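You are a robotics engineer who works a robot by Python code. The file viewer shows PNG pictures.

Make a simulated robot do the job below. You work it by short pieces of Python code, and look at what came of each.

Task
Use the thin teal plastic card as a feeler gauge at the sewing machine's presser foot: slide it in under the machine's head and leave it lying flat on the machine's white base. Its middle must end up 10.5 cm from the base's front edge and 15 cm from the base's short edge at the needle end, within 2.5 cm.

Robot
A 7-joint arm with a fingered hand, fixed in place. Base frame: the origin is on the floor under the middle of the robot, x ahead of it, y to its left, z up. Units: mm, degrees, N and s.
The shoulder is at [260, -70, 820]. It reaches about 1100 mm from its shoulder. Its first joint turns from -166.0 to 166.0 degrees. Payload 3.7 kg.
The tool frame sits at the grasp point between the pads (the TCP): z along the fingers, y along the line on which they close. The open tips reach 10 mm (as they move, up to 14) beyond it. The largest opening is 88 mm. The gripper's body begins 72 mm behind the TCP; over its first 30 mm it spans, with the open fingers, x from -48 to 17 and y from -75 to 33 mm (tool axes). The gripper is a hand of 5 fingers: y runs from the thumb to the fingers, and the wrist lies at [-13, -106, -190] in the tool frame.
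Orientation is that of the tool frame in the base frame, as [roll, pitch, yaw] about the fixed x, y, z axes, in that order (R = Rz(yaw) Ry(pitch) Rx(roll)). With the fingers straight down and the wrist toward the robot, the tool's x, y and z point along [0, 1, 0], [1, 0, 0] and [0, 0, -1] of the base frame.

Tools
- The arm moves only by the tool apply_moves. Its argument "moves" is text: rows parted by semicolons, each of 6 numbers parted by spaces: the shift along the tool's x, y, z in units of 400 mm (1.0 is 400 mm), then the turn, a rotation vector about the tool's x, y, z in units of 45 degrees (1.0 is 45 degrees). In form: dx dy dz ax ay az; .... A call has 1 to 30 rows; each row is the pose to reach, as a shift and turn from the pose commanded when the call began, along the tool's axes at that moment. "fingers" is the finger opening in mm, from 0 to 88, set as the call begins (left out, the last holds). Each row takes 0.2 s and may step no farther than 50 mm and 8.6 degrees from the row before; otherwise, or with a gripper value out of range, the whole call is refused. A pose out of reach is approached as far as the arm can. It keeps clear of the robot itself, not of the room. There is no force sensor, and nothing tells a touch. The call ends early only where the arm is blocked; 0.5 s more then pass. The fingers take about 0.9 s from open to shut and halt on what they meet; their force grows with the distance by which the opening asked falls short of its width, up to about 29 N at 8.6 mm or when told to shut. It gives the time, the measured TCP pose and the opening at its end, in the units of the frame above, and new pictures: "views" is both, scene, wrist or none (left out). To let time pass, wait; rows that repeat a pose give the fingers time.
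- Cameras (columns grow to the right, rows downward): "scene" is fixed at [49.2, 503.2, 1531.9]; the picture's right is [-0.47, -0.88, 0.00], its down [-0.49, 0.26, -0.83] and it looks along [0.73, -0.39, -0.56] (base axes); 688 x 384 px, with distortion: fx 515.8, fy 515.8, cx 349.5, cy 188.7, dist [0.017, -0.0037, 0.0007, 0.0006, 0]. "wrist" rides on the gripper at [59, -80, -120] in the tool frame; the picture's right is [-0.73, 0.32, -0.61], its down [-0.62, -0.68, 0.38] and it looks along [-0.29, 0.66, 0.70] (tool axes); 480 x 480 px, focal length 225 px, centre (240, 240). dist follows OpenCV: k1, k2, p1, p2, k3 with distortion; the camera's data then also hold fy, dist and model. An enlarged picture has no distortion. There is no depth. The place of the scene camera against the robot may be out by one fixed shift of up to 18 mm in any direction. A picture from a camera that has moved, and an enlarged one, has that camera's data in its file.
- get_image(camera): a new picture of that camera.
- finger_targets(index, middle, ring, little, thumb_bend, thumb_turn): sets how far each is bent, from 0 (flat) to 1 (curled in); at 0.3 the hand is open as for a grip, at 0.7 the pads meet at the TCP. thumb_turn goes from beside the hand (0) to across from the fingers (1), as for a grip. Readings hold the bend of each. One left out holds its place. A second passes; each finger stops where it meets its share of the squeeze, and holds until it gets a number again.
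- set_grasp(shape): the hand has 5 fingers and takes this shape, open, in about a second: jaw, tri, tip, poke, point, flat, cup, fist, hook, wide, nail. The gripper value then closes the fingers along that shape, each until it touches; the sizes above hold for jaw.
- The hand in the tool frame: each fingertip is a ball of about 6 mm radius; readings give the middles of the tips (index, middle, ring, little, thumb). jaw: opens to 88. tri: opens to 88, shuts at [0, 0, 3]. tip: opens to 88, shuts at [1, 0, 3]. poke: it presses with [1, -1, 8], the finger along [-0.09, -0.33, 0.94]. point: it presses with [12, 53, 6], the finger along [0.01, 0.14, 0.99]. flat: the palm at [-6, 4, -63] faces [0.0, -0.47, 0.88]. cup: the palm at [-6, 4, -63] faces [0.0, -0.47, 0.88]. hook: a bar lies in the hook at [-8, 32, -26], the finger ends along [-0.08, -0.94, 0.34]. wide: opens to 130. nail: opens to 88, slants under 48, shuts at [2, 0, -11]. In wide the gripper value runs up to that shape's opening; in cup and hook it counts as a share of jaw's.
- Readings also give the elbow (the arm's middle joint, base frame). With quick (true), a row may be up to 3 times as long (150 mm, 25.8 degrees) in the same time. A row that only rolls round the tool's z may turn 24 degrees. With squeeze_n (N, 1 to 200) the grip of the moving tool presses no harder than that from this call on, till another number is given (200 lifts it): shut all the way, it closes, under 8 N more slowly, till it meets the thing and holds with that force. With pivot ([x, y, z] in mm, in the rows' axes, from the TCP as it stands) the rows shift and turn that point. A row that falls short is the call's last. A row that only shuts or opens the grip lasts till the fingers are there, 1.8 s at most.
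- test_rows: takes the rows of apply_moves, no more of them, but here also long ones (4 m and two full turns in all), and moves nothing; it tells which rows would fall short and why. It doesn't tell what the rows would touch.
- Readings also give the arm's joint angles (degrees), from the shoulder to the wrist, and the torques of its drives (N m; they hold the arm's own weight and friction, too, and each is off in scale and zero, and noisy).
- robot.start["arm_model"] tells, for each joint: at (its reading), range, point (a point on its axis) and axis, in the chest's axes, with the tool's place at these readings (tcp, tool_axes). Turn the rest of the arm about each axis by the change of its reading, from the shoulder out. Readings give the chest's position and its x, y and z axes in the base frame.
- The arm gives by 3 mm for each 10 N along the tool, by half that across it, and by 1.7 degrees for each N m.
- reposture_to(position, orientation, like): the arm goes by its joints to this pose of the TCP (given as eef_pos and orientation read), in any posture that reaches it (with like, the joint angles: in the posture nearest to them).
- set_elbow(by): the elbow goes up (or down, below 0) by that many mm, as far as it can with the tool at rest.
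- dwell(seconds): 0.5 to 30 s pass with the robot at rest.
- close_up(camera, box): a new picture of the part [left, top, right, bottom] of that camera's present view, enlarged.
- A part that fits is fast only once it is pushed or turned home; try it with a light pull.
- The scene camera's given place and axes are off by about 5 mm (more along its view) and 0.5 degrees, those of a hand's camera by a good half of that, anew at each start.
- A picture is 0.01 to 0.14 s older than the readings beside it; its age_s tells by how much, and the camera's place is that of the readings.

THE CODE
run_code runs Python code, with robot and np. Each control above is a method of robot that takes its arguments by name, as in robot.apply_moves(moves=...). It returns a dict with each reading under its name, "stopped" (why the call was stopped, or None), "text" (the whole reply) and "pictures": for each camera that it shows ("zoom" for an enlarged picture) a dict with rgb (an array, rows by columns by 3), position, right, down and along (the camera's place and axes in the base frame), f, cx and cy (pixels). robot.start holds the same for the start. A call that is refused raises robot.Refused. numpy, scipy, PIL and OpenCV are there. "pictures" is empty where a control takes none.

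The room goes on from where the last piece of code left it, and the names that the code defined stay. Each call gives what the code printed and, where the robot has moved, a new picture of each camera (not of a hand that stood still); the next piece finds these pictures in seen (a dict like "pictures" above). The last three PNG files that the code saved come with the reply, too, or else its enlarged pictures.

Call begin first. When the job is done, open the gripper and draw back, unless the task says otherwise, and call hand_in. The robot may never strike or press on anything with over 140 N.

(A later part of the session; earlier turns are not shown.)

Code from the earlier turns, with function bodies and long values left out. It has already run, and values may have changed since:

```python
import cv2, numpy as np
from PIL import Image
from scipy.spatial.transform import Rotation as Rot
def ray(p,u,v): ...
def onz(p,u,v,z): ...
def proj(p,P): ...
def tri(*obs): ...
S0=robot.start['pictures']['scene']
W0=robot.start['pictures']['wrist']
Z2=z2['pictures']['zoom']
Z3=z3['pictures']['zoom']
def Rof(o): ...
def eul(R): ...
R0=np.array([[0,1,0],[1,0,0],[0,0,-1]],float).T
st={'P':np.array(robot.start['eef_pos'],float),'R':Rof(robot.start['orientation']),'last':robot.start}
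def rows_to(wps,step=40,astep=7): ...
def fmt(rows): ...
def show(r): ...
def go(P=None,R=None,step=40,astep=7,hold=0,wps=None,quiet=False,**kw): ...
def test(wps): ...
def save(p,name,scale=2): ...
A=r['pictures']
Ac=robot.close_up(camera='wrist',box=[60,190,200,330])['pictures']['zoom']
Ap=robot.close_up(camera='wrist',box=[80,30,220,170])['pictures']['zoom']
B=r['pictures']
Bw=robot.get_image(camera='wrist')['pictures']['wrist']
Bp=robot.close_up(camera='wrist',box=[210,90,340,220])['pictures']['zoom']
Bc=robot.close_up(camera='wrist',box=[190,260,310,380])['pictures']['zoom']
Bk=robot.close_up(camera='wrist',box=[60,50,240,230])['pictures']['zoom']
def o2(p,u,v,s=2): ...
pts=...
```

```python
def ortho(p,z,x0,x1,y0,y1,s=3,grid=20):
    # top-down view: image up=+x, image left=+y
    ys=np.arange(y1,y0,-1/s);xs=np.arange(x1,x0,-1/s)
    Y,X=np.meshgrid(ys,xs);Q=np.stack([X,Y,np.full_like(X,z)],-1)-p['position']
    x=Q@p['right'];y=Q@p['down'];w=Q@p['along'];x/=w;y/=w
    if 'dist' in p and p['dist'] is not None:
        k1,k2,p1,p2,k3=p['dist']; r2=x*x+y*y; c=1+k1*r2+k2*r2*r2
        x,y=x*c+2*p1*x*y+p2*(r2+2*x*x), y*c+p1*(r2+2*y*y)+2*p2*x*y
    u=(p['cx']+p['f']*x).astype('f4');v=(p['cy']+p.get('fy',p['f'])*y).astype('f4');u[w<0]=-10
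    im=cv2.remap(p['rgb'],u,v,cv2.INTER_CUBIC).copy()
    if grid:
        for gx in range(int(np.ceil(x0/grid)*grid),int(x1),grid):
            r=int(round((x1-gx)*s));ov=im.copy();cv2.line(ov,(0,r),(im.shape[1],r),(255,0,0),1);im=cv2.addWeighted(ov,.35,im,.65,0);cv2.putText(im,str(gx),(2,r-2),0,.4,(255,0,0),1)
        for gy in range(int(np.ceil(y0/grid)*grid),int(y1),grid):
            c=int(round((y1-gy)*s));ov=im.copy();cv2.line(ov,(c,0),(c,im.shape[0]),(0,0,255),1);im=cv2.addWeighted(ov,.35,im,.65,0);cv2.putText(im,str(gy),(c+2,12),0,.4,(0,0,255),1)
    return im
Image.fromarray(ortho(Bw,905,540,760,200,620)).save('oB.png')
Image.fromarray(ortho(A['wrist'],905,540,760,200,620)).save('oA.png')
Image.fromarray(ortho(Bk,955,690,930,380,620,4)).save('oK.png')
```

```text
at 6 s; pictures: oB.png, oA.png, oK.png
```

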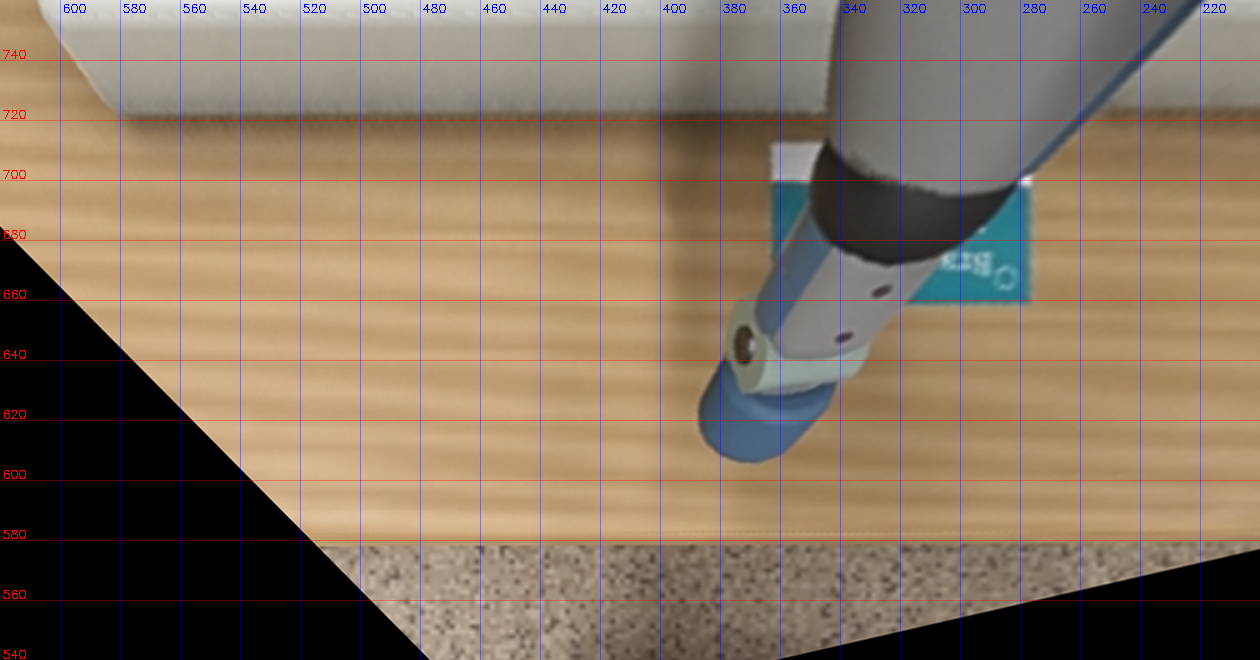

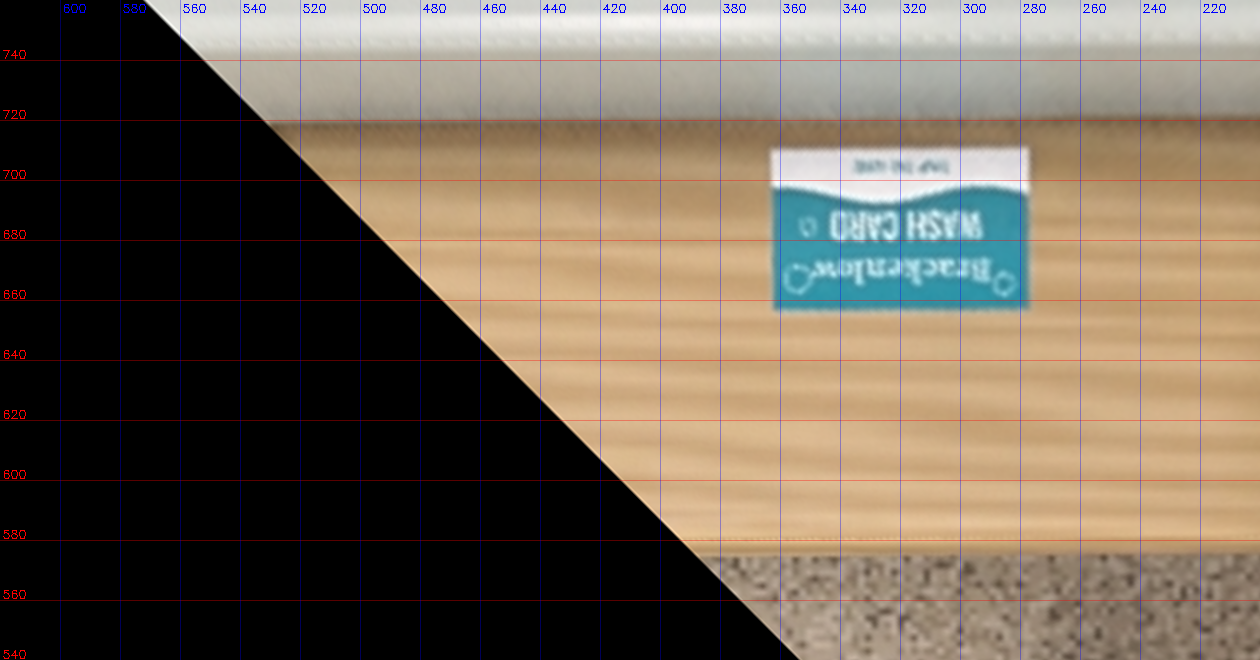

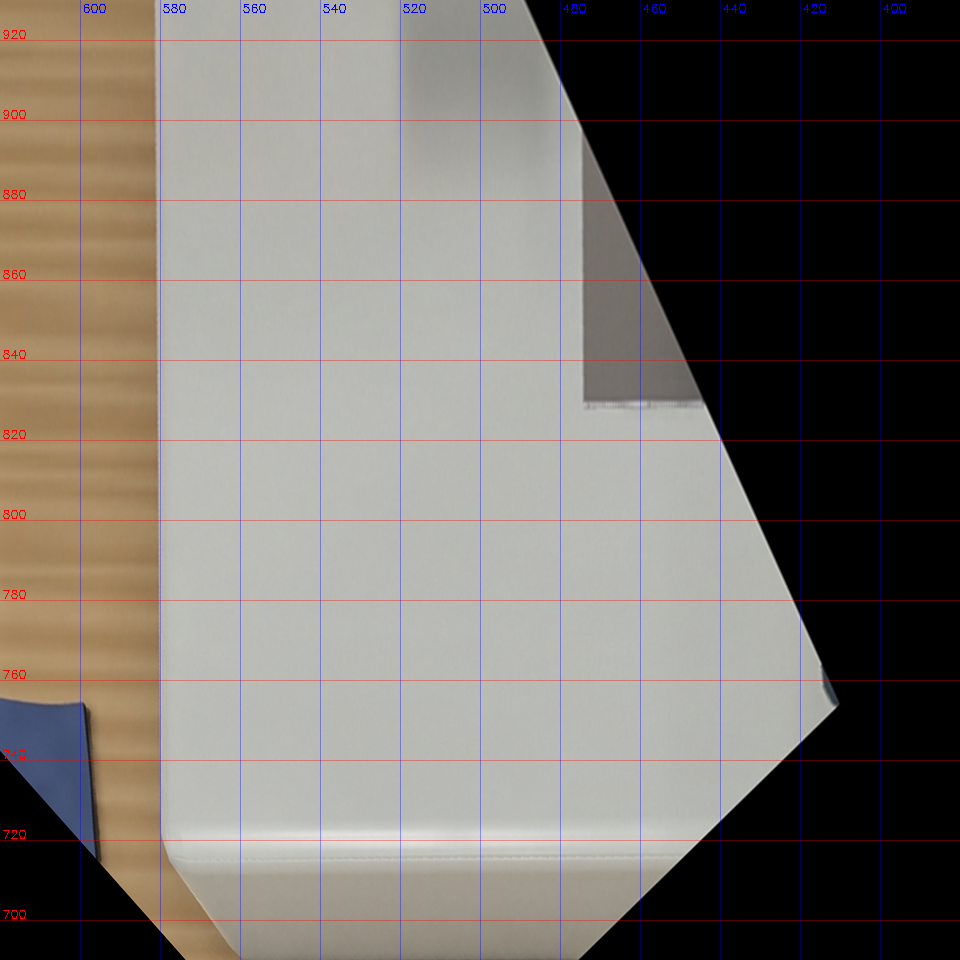

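```python
def Rz(a): return Rot.from_euler('z',a,degrees=True).as_matrix()
def Ry(a): return Rot.from_euler('y',a,degrees=True).as_matrix()
def Rx(a): return Rot.from_euler('x',a,degrees=True).as_matrix()
def tips(r=None):
    r=r or st['last'];return np.array(r['eef_pos'])+np.array(r['fingertips'])@Rof(r['orientation']).T
r=go([630,330,1020],R0,hold=1)
for sh in ('tri','tip','jaw'):
    r=robot.set_grasp(shape=sh);print(sh,r['fingertips'],r['bend'])
    for g in (44,20,0):
        r=go(hold=4,fingers=g,quiet=True);print('  ',g,r['finger_gap'],r['fingertips'],r['bend'])
r=robot.set_grasp(shape='tip');r=go(hold=4,fingers=40)
test([([660,320,980],Rz(90)@R0),([680,320,912],Rz(90)@R0),([640,320,912],Rz(90)@R0),([630,320,912],Rz(0)@R0),([590,320,912],Rz(0)@R0)])
```

```text
t 6.8 pos [629.8, 331.6, 1022.0] ori [-180.0, 0.0, 90.1] gap 87.6 stopped None | cmd [ 630.  330. 1020.] [180.   0.  90.]
   q [11.3, 5.8, 71.9, 103.6, -43.0, 61.0, 76.6] tau [-0.25, -8.42, 0.88, -11.41, -0.36, -0.02, 0.25] elbow [325.7, -42.2, 1285.1]
tri [[6.5, 47.8, 1.4], [-6.9, 50.2, 3.5], [-20.8, -5.7, -43.2], [-30.2, -7.9, -46.8], [0.7, -50.2, 0.9]] [0.31, 0.3, 0.93, 0.93, 0.3, 0.97]
   44 42.6 [[6.8, 28.9, 3.2], [-6.8, 27.9, 2.9], [-21.1, -5.9, -46.2], [-31.4, -7.0, -51.7], [0.2, -27.8, 2.3]] [0.5, 0.5, 0.95, 0.96, 0.51, 1.0]
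   20 19.0 [[7.8, 15.5, 3.1], [-6.4, 16.1, 2.5], [-21.1, -6.3, -46.9], [-31.4, -7.0, -51.7], [0.3, -17.2, 2.5]] [0.61, 0.61, 0.95, 0.96, 0.61, 1.0]
   0 0.2 [[6.4, -1.6, 1.9], [-7.8, 0.8, 2.9], [-20.9, -6.1, -52.4], [-31.0, -5.8, -57.8], [0.1, 2.6, 0.2]] [0.72, 0.72, 1.0, 1.0, 0.73, 1.0]
tip [[1.8, 46.6, 3.1], [-7.7, -4.9, -36.3], [-20.9, -6.5, -48.8], [-30.8, -7.3, -55.2], [-1.0, -44.0, 2.8]] [0.33, 0.91, 0.97, 0.98, 0.33, 0.99]
   44 42.6 [[-0.2, 28.1, 3.6], [-8.1, -4.0, -39.1], [-21.3, -6.2, -46.2], [-31.4, -6.8, -51.9], [-0.5, -28.8, 3.3]] [0.5, 0.93, 0.95, 0.96, 0.51, 1.0]
   20 16.9 [[0.0, 14.8, 4.2], [-7.3, -3.0, -40.7], [-21.1, -6.6, -46.8], [-31.4, -6.8, -51.9], [-0.1, -16.4, 2.8]] [0.61, 0.93, 0.95, 0.96, 0.62, 1.0]
   0 0.4 [[5.7, -20.5, -10.2], [-7.7, 3.3, -45.1], [-21.4, -6.3, -52.4], [-29.9, -6.9, -56.9], [-2.5, 14.2, -7.0]] [0.81, 0.96, 1.0, 1.0, 0.87, 1.0]
jaw [[3.3, 44.4, 4.4], [-9.7, 44.7, 4.4], [-24.5, 40.7, 1.4], [-37.1, 37.7, -10.9], [-1.3, -41.5, 2.3]] [0.34, 0.35, 0.38, 0.43, 0.34, 1.0]
   44 43.4 [[4.6, 27.6, 2.9], [-9.1, 27.8, 3.1], [-22.7, 28.5, 0.2], [-34.5, 29.9, -9.7], [-0.3, -28.9, 3.3]] [0.5, 0.5, 0.5, 0.5, 0.5, 1.0]
   20 20.6 [[4.9, 14.4, 3.1], [-8.5, 16.2, 2.9], [-23.5, 15.8, 0.3], [-36.3, 18.5, -10.6], [-0.5, -16.7, 2.1]] [0.62, 0.61, 0.61, 0.61, 0.61, 1.0]
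   0 0.0 [[4.9, 2.7, 2.6], [-9.9, 2.6, 3.0], [-22.6, 2.5, -0.4], [-37.2, 4.4, -10.6], [-0.7, 4.9, 0.1]] [0.71, 0.71, 0.71, 0.71, 0.7, 1.0]
t 31.8 pos [629.9, 331.6, 1022.3] ori [-180.0, 0.1, 90.0] gap 39.1 stopped None | cmd [ 630.  330. 1020.] [180.   0.  90.]
   q [11.1, 5.9, 71.8, 103.5, -43.2, 61.2, 76.7] tau [-0.45, -8.35, 1.33, -11.31, -0.32, -0.07, 0.17] elbow [331.2, -43.7, 1284.3]
every row is in reach
fingertips at the last pose, as now bent (base frame): [[615.0, 321.0, 911.0], [586.0, 314.0, 955.0], [583.0, 300.0, 961.0], [582.0, 291.0, 967.0], [562.0, 321.0, 912.0]]
at 32 s; pictures: scene, wrist
```

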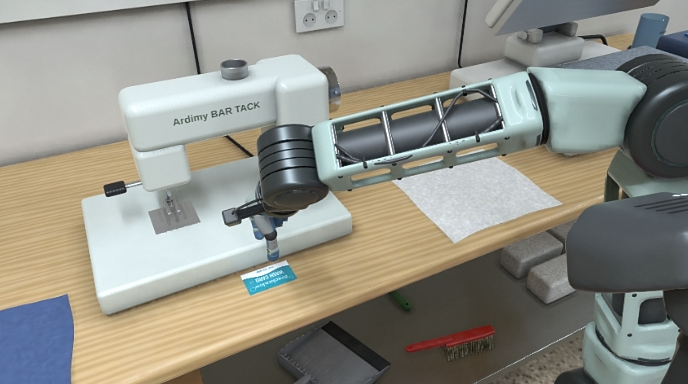

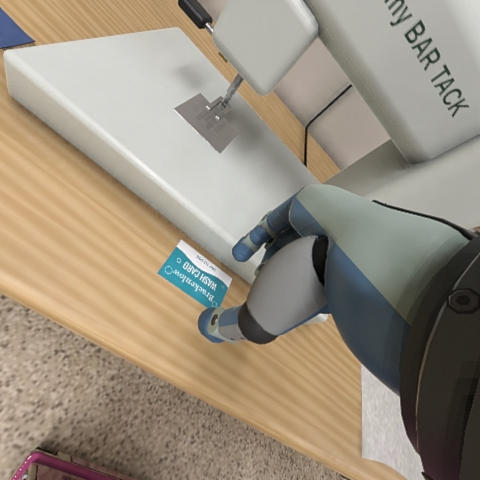

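```python
Rd=lambda th,al=-20: Rz(th)@R0@Ry(al)
test([([630,330,1020],Rd(90)),([673,332,950],Rd(90)),([673,332,913],Rd(90)),([640,332,913],Rd(90)),([630,332,913],Rd(45)),([620,332,913],Rd(0)),([600,332,913],Rd(0))])
r=go([630,330,1010],Rd(90),fingers=25)
r=go([670,332,950],Rd(90),step=20,hold=2,views='both')
print(r['fingertips'],tips())
C=r['pictures'];save(C['wrist'],'w.png',2);save(C['scene'],'s.png',2)
```

```text
every row is in reach
fingertips at the last pose, as now bent (base frame): [[625.0, 332.0, 912.0], [596.0, 340.0, 956.0], [593.0, 329.0, 966.0], [592.0, 322.0, 975.0], [572.0, 332.0, 913.0]]
t 35.0 pos [630.4, 330.2, 1012.5] ori [179.7, 20.1, 179.9] gap 22.1 stopped None | cmd [ 630.  330. 1010.] [180.  20. 180.]
   q [-4.6, -2.5, 37.0, 110.5, 29.6, 35.8, -73.3] tau [-0.54, -9.73, -0.51, -11.67, 0.53, -0.28, 0.2] elbow [271.0, -42.3, 1286.4]
t 36.5 pos [668.8, 332.2, 952.4] ori [179.8, 20.0, 179.9] gap 22.1 stopped None | cmd [670. 332. 950.] [180.  20. 180.]
   q [-5.0, 4.9, 37.0, 112.5, 29.0, 28.0, -77.2] tau [-0.61, -13.02, 0.81, -11.45, 0.4, -0.34, 0.26] elbow [330.1, -39.2, 1283.1]
[[0.4, 17.4, 4.5], [-7.2, -3.2, -40.2], [-20.7, -6.8, -46.9], [-31.9, -6.7, -52.6], [0.3, -19.2, 2.5]] [[ 670.   349.6  948.1]
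 [ 661.8  328.9  992.6]
 [ 672.2  325.2 1003.5]
 [ 680.8  325.3 1012.7]
 [ 669.4  313.   949.9]]
at 36 s; pictures: scene, wrist, w.png, s.png
```

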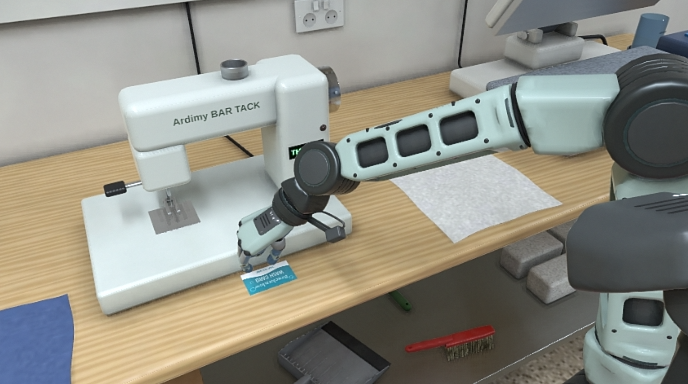

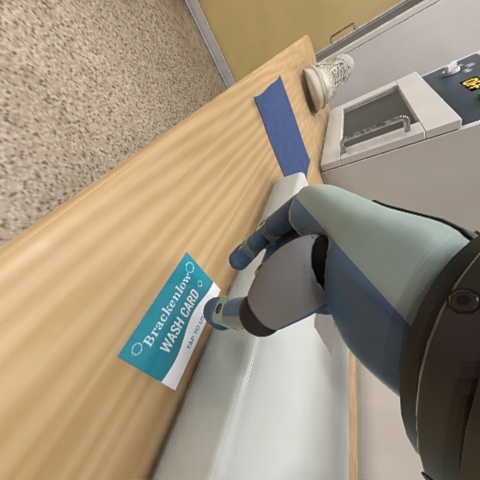

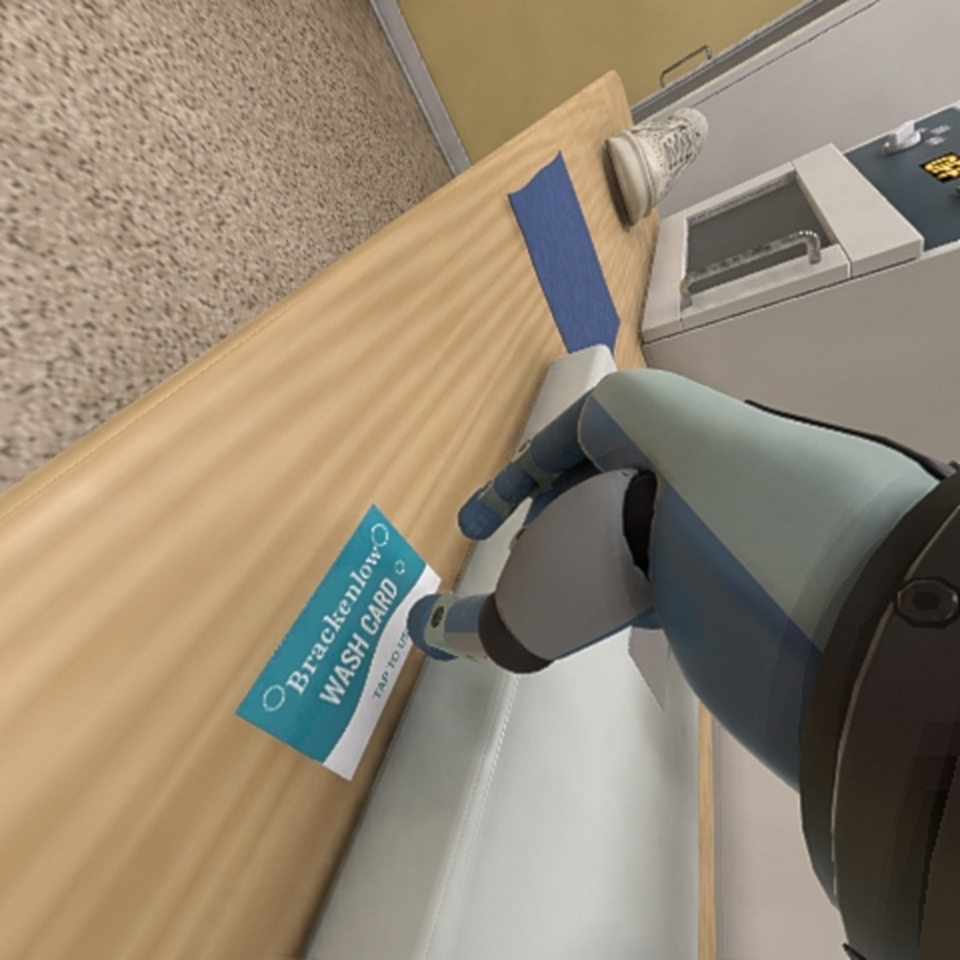

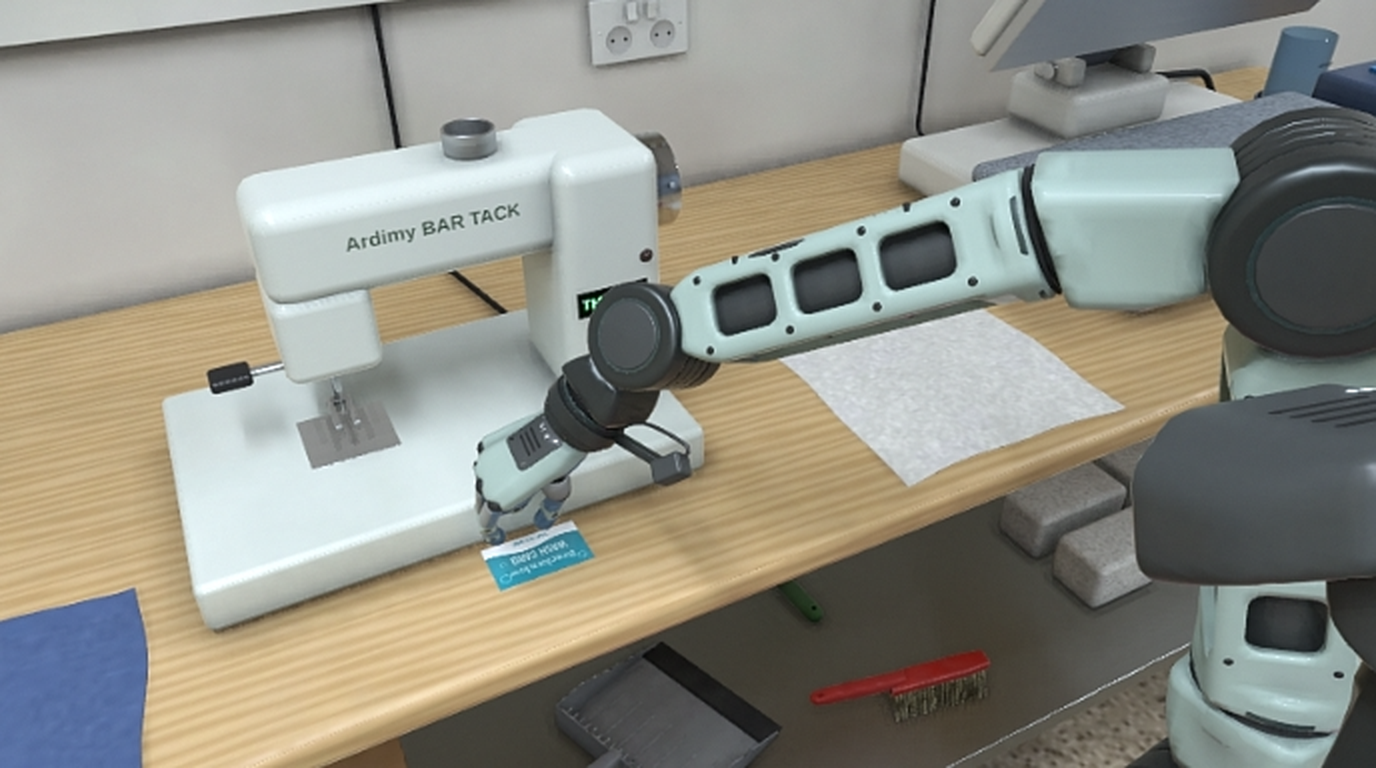

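```python
Cc=robot.close_up(camera='wrist',box=[105,240,265,400])['pictures']['zoom'];save(Cc,'Cc.png',2)
Cw=C['wrist']
obs={'FL':[o2(Ac,371,228),o2(Bc,343,256),o2(Cw,441,580)],'FR':[o2(Ac,708,470),o2(Cw,350,780)],'NR':[o2(Ac,566,664),o2(Bc,637,861),o2(Cw,235,713)],'NL':[o2(Ac,176,410),o2(Cw,373,504)]}
for k,o in obs.items(): print(k,tri(*o),onz(*o[-1],905))
print([proj(Cw,t)*2 for t in tips()[[0,4]]])
```

```text
FL (array([713.3, 361. , 899.6]), [2.2, 2.3, 1.9]) [705.9 355.  905. ]
FR (array([718.9, 274.1, 890.5]), [1.2, 1.2]) [705.9 271.3 905. ]
NR (array([658.9, 273.1, 899.6]), [2.4, 2.2, 2.5]) [653.5 270.8 905. ]
NL (array([661.1, 364. , 891.3]), [0.1, 0.1]) [653.2 354.1 905. ]
[array([474.7, 529.6]), array([440. , 616.6])]
at 36 s; pictures: Cc.png
```

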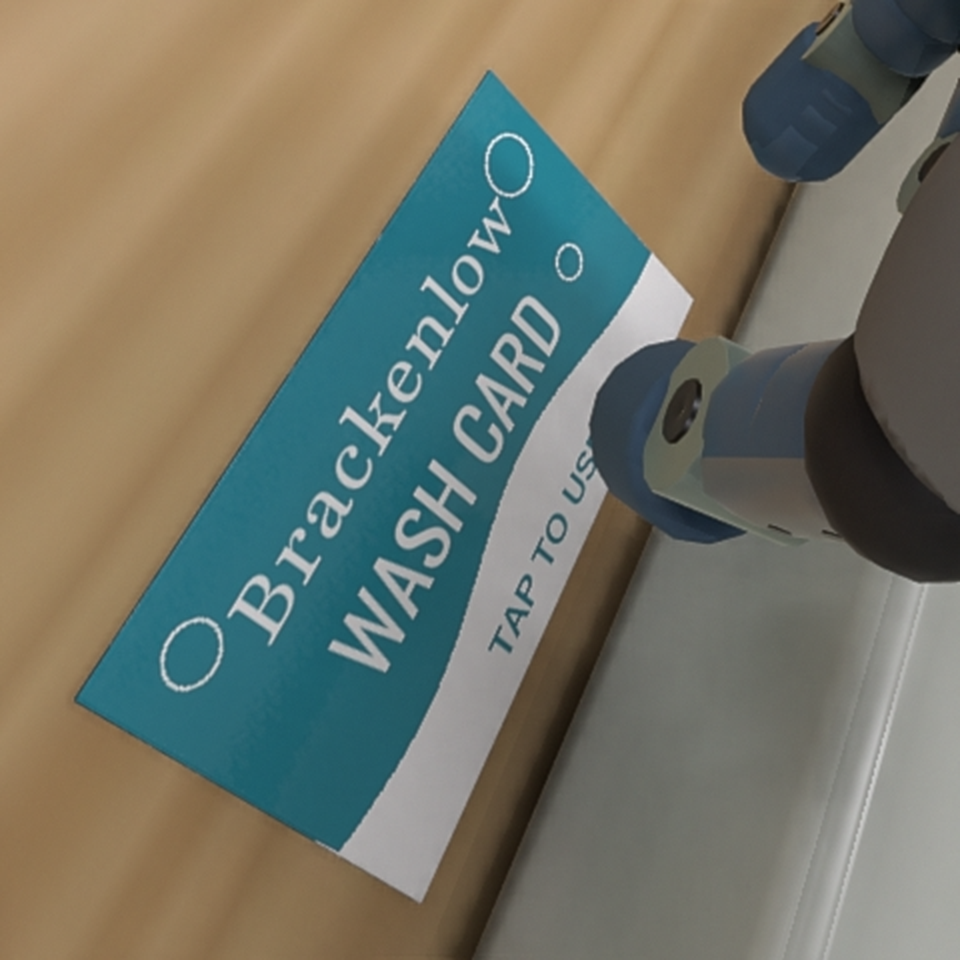

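```python
from scipy.optimize import least_squares
def corr(p,x):
    # x: shift(3) in camera axes, rotvec(3) deg in camera axes
    M=np.array([p['right'],p['down'],p['along']],float).T
    U,_,Vt=np.linalg.svd(M);M=U@Vt
    q=dict(p);M2=M@Rot.from_rotvec(np.radians(x[3:6])).as_matrix()
    q['position']=p['position']+M@x[:3];q['right'],q['down'],q['along']=M2.T
    return q
def cardpts(cx,cy,cz,a,L=85.6,Wd=54):
    return [np.array([cx,cy,cz])+Rz(a)@np.array([sx*Wd/2,sy*L/2,0]) for sx,sy in [(1,1),(1,-1),(-1,-1),(-1,1)]]
cardobs=[('w',0,o2(Ac,371,228)),('w',1,o2(Ac,708,470)),('w',2,o2(Ac,566,664)),('w',3,o2(Ac,176,410)),
('w',0,o2(Bc,343,256)),('w',2,o2(Bc,637,861)),
('w',0,o2(Cc,693,299)),('w',1,o2(Cc,421,903)),('w',2,o2(Cc,76,699)),('w',3,o2(Cc,489,70)),
('s',0,(Z2,202,194)),('s',1,(Z2,419,120)),('s',2,(Z2,475,208)),('s',3,(Z2,250,288))]
names=[k for k in pts if not k.startswith('card') and k!='head corner']
extra=[('w',0,(W0,15,78)),]
def res(x):
    w,s,c=x[:6],x[6:12],x[12:16];P=x[16:].reshape(-1,3);cp=cardpts(*c);out=[]
    def add(kind,Pt,ob):
        p=corr(ob[0],w if kind=='w' else s);o,d=ray(p,ob[1],ob[2]);e=(Pt-o)-d*((Pt-o)@d);out.extend(e/0.6)
    for kind,i,ob in cardobs: add(kind,cp[i],ob)
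    for k,Pt in zip(names,P):
        for kind,ob in zip('wws',pts[k]): add(kind,Pt,ob)
    out.extend(w[:3]/3);out.extend(w[3:]/.3);out.extend(s[:3]/10);out.extend(s[3:]/.5)
    return np.array(out)
x0=np.r_[np.zeros(12),684,319,903,0,np.concatenate([tri(*pts[k][:2])[0] for k in names])]
sol=least_squares(res,x0);x=sol.x
np.set_printoptions(precision=2)
print('w',x[:6],'s',x[6:12],'card',x[12:16],'rms',np.sqrt(np.mean(sol.fun**2)))
print('sd',np.sqrt(np.diag(np.linalg.inv(sol.jac.T@sol.jac)))[:16])
for k,Pt in zip(names,x[16:].reshape(-1,3)):print(k,Pt)
wc,sc=x[:6].copy(),x[6:12].copy()
print([proj(corr(Cw,wc),t)*2 for t in tips()[[0,4]]])
print([proj(corr(C['scene'],sc),t)*2 for t in tips()[[0,4]]])
print(proj(corr(S0,sc),tips(robot.start)[4])*2,proj(corr(S0,sc),tips(robot.start)[0])*2)
np.set_printoptions(precision=1)
```

```text
w [ 3.39  2.    2.92 -0.19 -0.01  0.51] s [  7.4   10.54 -14.67   0.25   0.14   0.2 ] card [685.68 314.95 903.64  -0.14] rms 0.4143803446343754
sd [2.02 1.1  2.21 0.22 0.19 0.1  4.69 5.21 3.57 0.31 0.29 0.17 0.66 0.75 2.88 0.27]
plate NL [829.4  468.38 955.15]
plate NR [829.77 388.6  954.31]
plate FL [908.41 467.79 955.85]
plate FR [908.19 388.24 955.02]
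toeL [844.91 436.62 981.88]
toeR [845.44 420.69 981.59]
needle tip [859.   428.15 982.48]
[array([465.72, 523.63]), array([429.32, 611.81])]
[array([500.06, 539.85]), array([541.84, 524.51])]
[1204.85  301.37] [1095.04  248.7 ]
at 36 s; pictures: none, as the robot has not moved
```

```python
def brief(r):
    T=tips(r);print('cmd',st['P'],'err',np.array(r['eef_pos'])-st['P'],'ori',r['orientation'],'idx',T[0],'thb',T[4],'tau',r['joint torques'],'gap',r['finger_gap'])
r=go([672,327,922],step=10,hold=2,quiet=True);brief(r)
for z in (918,915,913,911):
    r=go([672,327,z],hold=2,quiet=True);brief(r)
D=robot.close_up(camera='wrist',box=[170,220,290,340])['pictures']['zoom'];save(D,'D.png',2)
Ds=robot.close_up(camera='scene',box=[220,235,320,305])['pictures']['zoom'];save(Ds,'Ds.png',1.5)
```

```text
cmd [672. 327. 922.] err [-2.5  2.2  1.5] ori [179.8, 20.0, 179.9] idx [670.7 346.6 919.2] thb [670.1 310.  921. ] tau [-0.42, -13.64, 1.03, -10.7, 0.41, -0.28, 0.25] gap 22.1
cmd [672. 327. 918.] err [-1.1  1.3  1.4] ori [179.8, 20.0, 179.9] idx [672.1 345.7 915.1] thb [671.5 309.1 916.9] tau [-0.29, -14.18, 0.92, -11.1, 0.45, -0.25, 0.29] gap 22.1
cmd [672. 327. 915.] err [-1.4 -0.1  1.8] ori [179.8, 20.0, 179.9] idx [671.8 344.3 912.5] thb [671.2 307.7 914.3] tau [-0.31, -14.12, 0.85, -10.81, 0.41, -0.13, 0.16] gap 22.1
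cmd [672. 327. 913.] err [-0.7  1.8  1.7] ori [179.8, 20.0, 179.9] idx [672.5 346.2 910.4] thb [671.9 309.6 912.2] tau [-0.43, -14.33, 1.02, -10.67, 0.39, -0.19, 0.2] gap 22.1
cmd [672. 327. 911.] err [-1.4  0.9  2.5] ori [179.8, 20.0, 179.9] idx [671.8 345.3 909.2] thb [671.2 308.7 911. ] tau [-0.27, -13.96, 1.33, -10.72, 0.3, -0.22, 0.23] gap 22.1
at 40 s; pictures: scene, wrist, D.png, Ds.png
```

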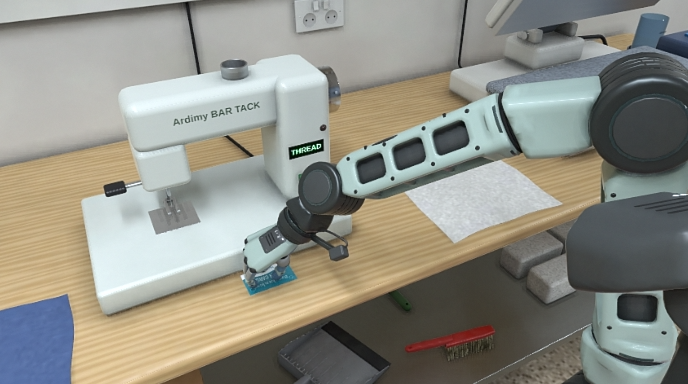

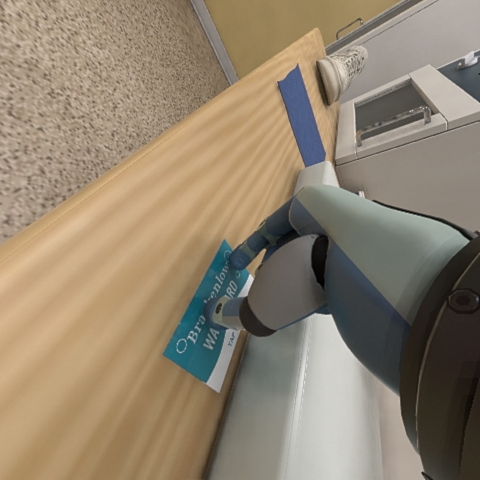

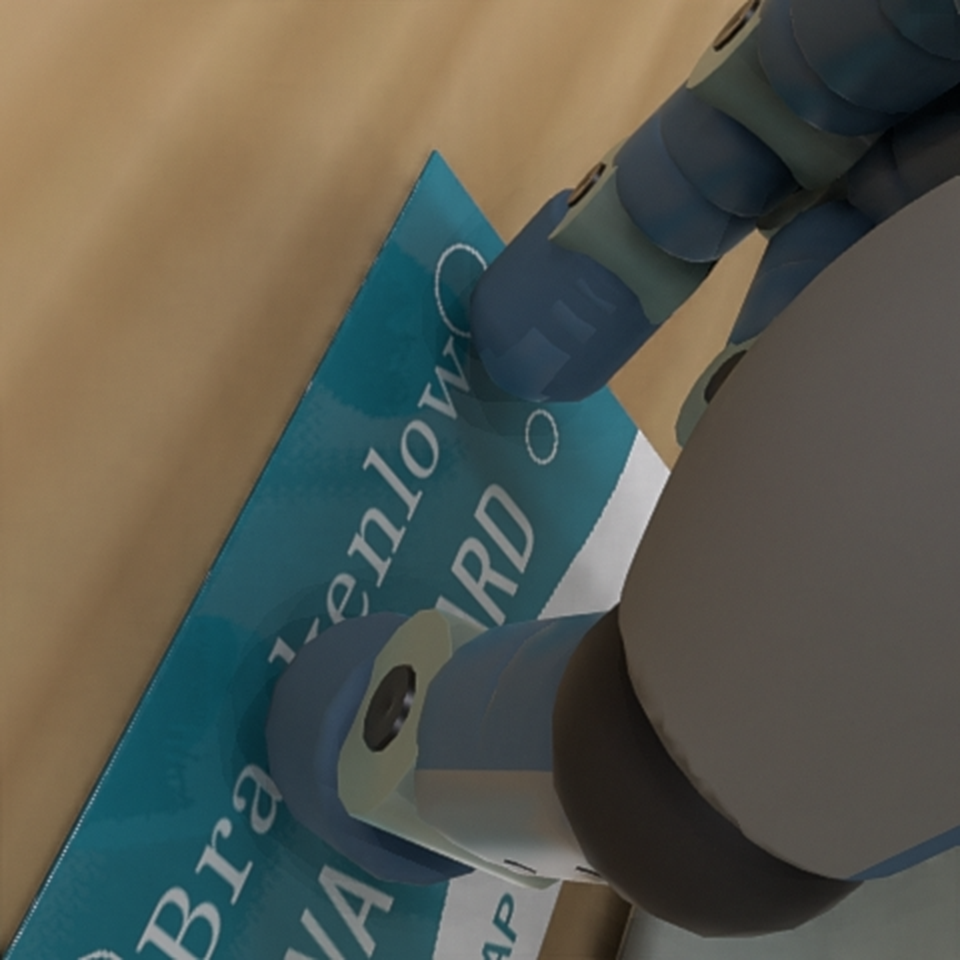

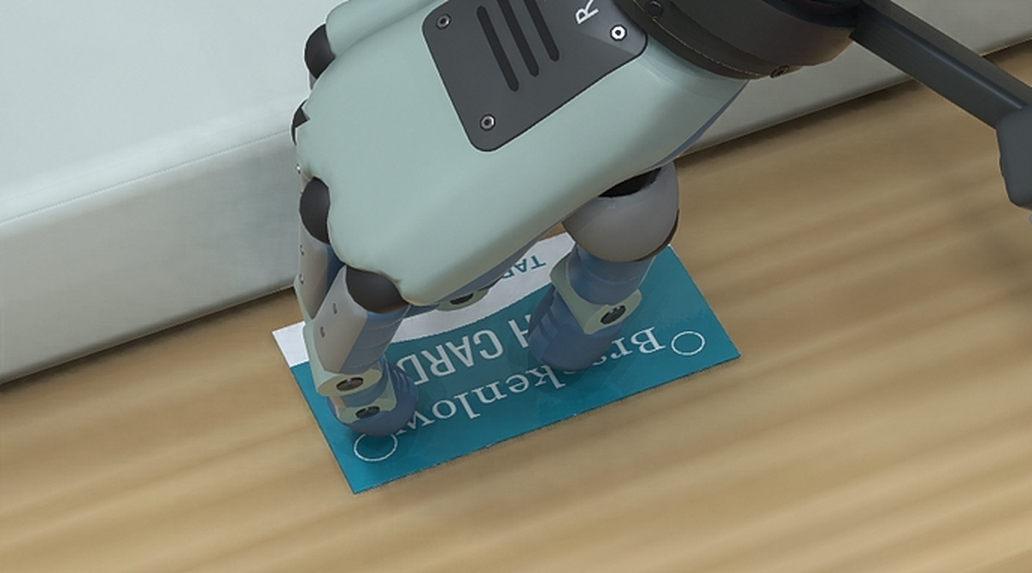

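```python
for z in (909.5,908):
    r=go([672,327,z],hold=2,quiet=True);brief(r);print(r['fingertips'][0],r['fingertips'][4],r['bend'])
D=robot.close_up(camera='wrist',box=[170,220,290,340])['pictures']['zoom'];save(D,'D.png',2)
```

```text
cmd [672.  327.  909.5] err [-0.7  0.5  2.9] ori [179.8, 20.0, 179.9] idx [672.5 344.9 908.1] thb [671.9 308.3 909.9] tau [-0.24, -14.42, 1.11, -10.75, 0.42, -0.16, 0.2] gap 22.1
[0.4, 17.4, 4.5] [0.3, -19.2, 2.5] [0.58, 0.93, 0.95, 0.96, 0.6, 1.0]
cmd [672. 327. 908.] err [-2.   0.   4.1] ori [179.8, 20.0, 179.9] idx [671.2 344.4 907.8] thb [672.  308.3 909.6] tau [-0.56, -13.15, 1.11, -9.32, 0.4, -0.04, 0.24] gap 22.7
[0.4, 17.4, 4.5] [-1.1, -18.7, 3.0] [0.58, 0.93, 0.95, 0.96, 0.59, 1.0]
at 42 s; pictures: scene, wrist, D.png
```

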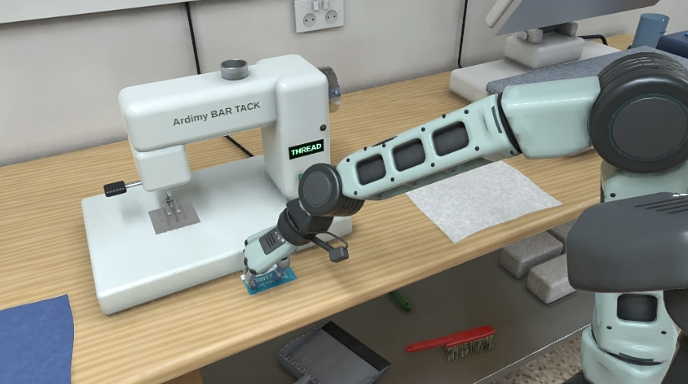

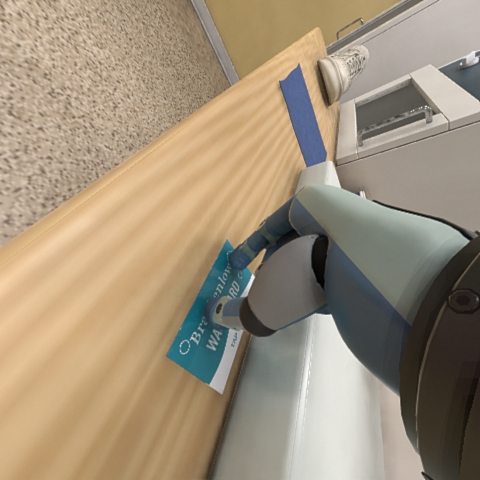

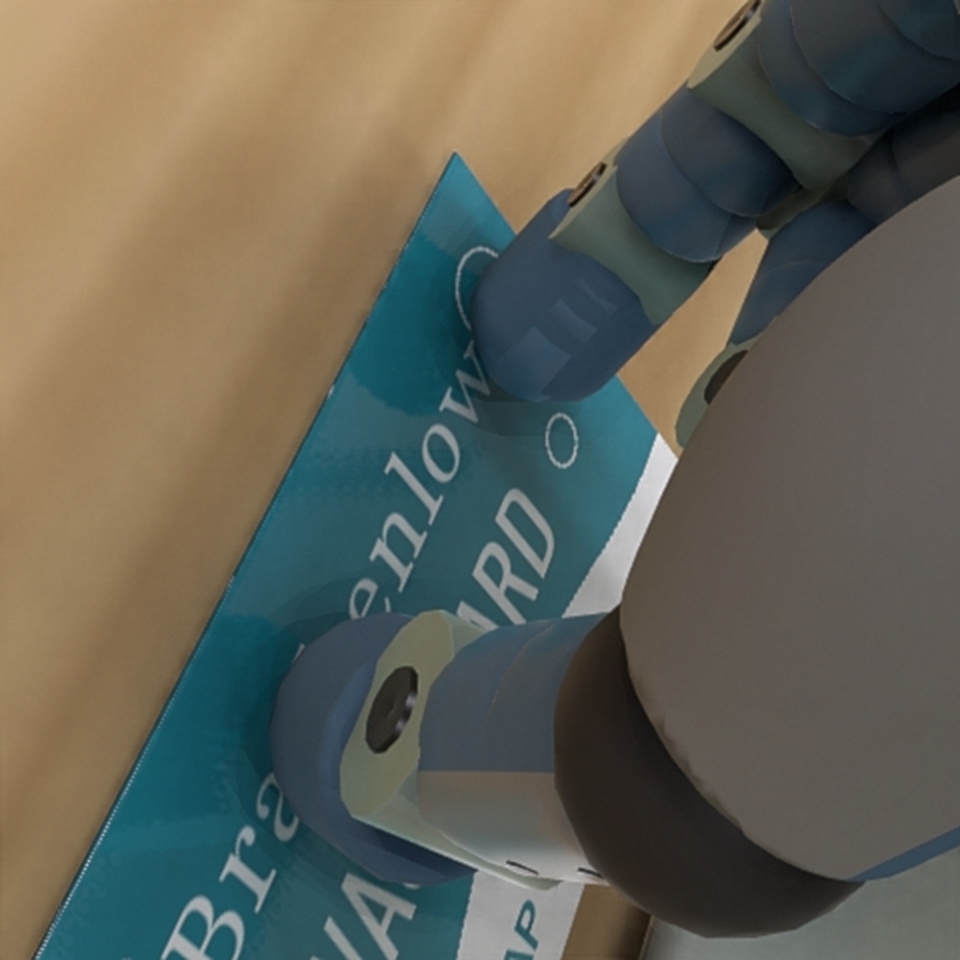

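```python
r=go([672,327,906.8],hold=2,quiet=True);brief(r)
r=go([637,327,906.8],step=5,hold=2,quiet=True);brief(r);print(r['fingertips'][0],r['fingertips'][4],r['bend'])
D=robot.close_up(camera='wrist',box=[140,220,320,400])['pictures']['zoom'];save(D,'D.png',2)
Ds=robot.close_up(camera='scene',box=[220,235,340,325])['pictures']['zoom'];save(Ds,'Ds.png',1.5)
```

```text
cmd [672.  327.  906.8] err [-1.7  0.1  5.2] ori [179.8, 20.0, 179.9] idx [671.4 345.3 909.6] thb [671.8 308.1 909.3] tau [0.04, -11.8, 0.37, -8.97, 0.18, -0.05, 0.2] gap 23.7
cmd [637.  327.  906.8] err [-0.6 -0.3  3. ] ori [179.7, 20.0, 179.8] idx [637.  346.4 907.4] thb [638.2 307.  907.7] tau [-0.94, -10.21, 0.46, -8.89, 0.21, 0.02, 0.27] gap 26.3
[0.3, 19.7, 2.5] [-1.0, -19.7, 2.5] [0.57, 0.94, 0.95, 0.97, 0.6, 1.0]
at 45 s; pictures: scene, wrist, D.png, Ds.png
```

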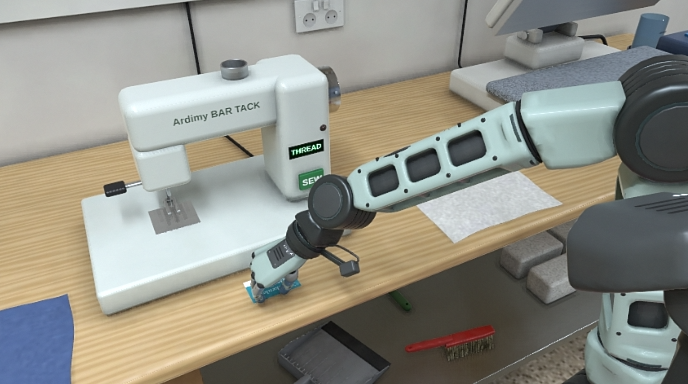

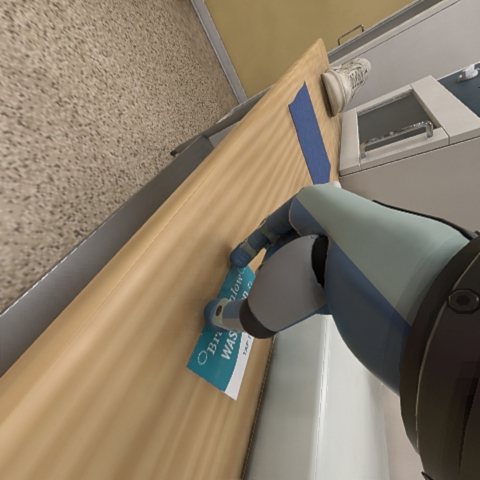

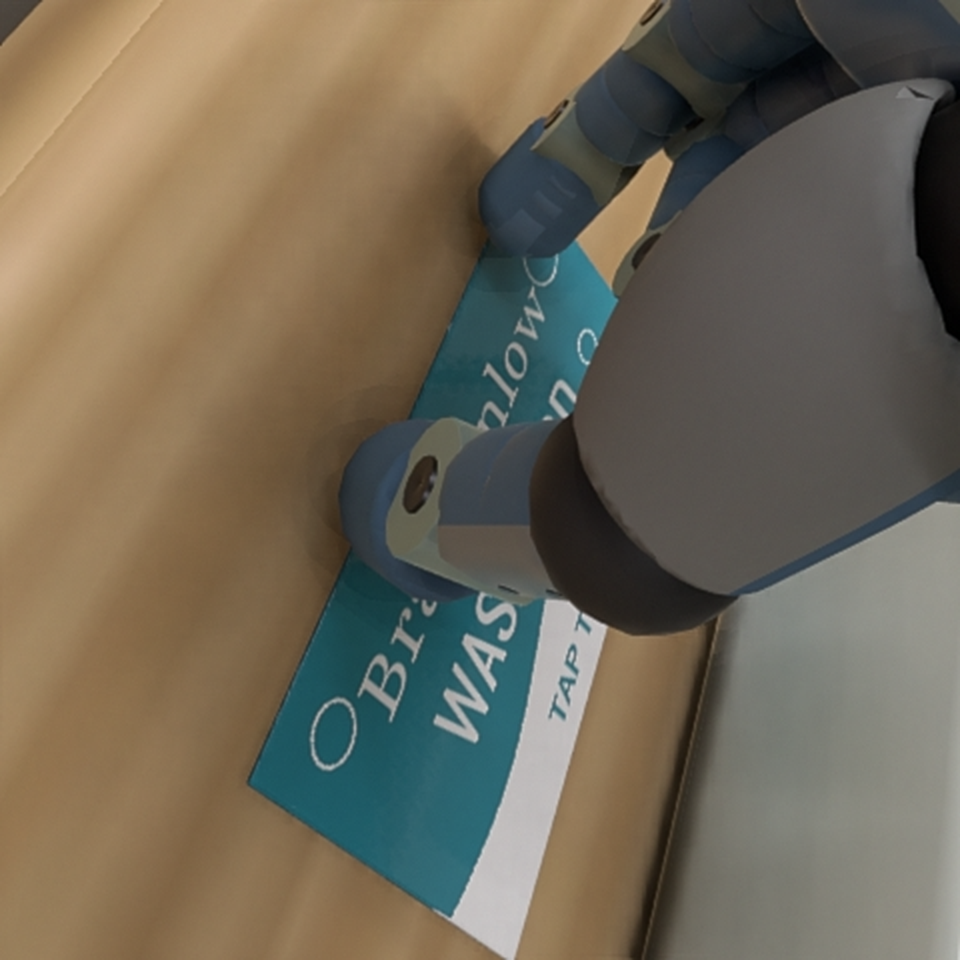

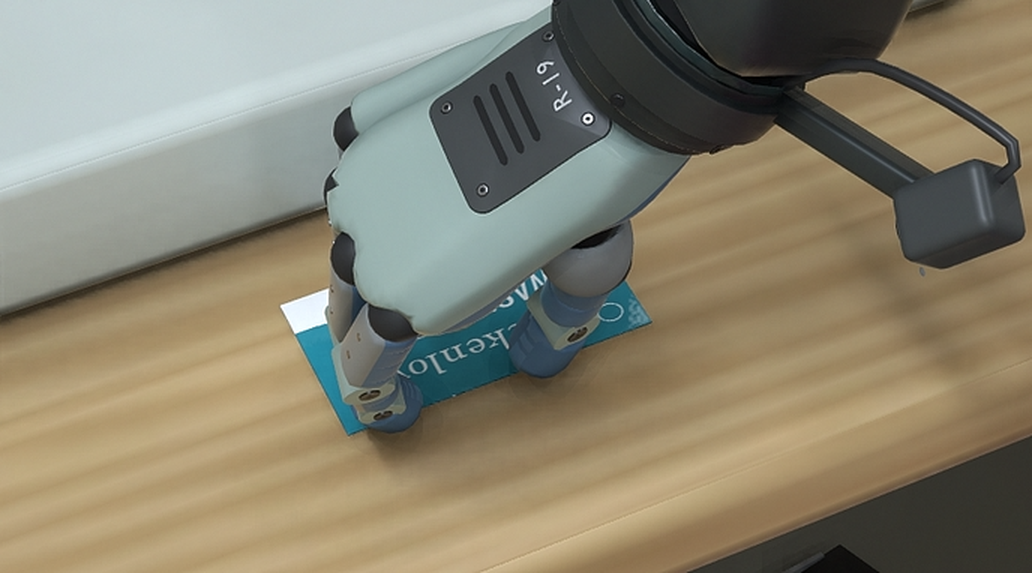

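```python
r=go([637,327,945],step=10,hold=2,quiet=True);brief(r)
def cardfit(p,kind,z,show_name=None,uv=None):
    q=corr(p,wc if kind=='w' else sc)
    c=np.array([onz(q,u,v,z) for u,v in uv]);return c
D=robot.close_up(camera='wrist',box=[120,230,290,400])['pictures']['zoom']
Ds=robot.close_up(camera='scene',box=[220,235,340,325])['pictures']['zoom']
Image.fromarray(ortho(corr(D,wc),902.5,600,730,250,380,6,10)).save('o1.png')
Image.fromarray(ortho(corr(Ds,sc),902.5,600,730,250,380,6,10)).save('o2.png')
```

```text
cmd [637. 327. 945.] err [-2.1  1.8  1.9] ori [179.8, 20.0, 179.9] idx [635.1 347.1 943.9] thb [635.7 309.4 945.3] tau [0.02, -10.55, 0.12, -10.87, 0.51, -0.21, 0.18] gap 26.8
at 46 s; pictures: scene, wrist, o1.png, o2.png
```

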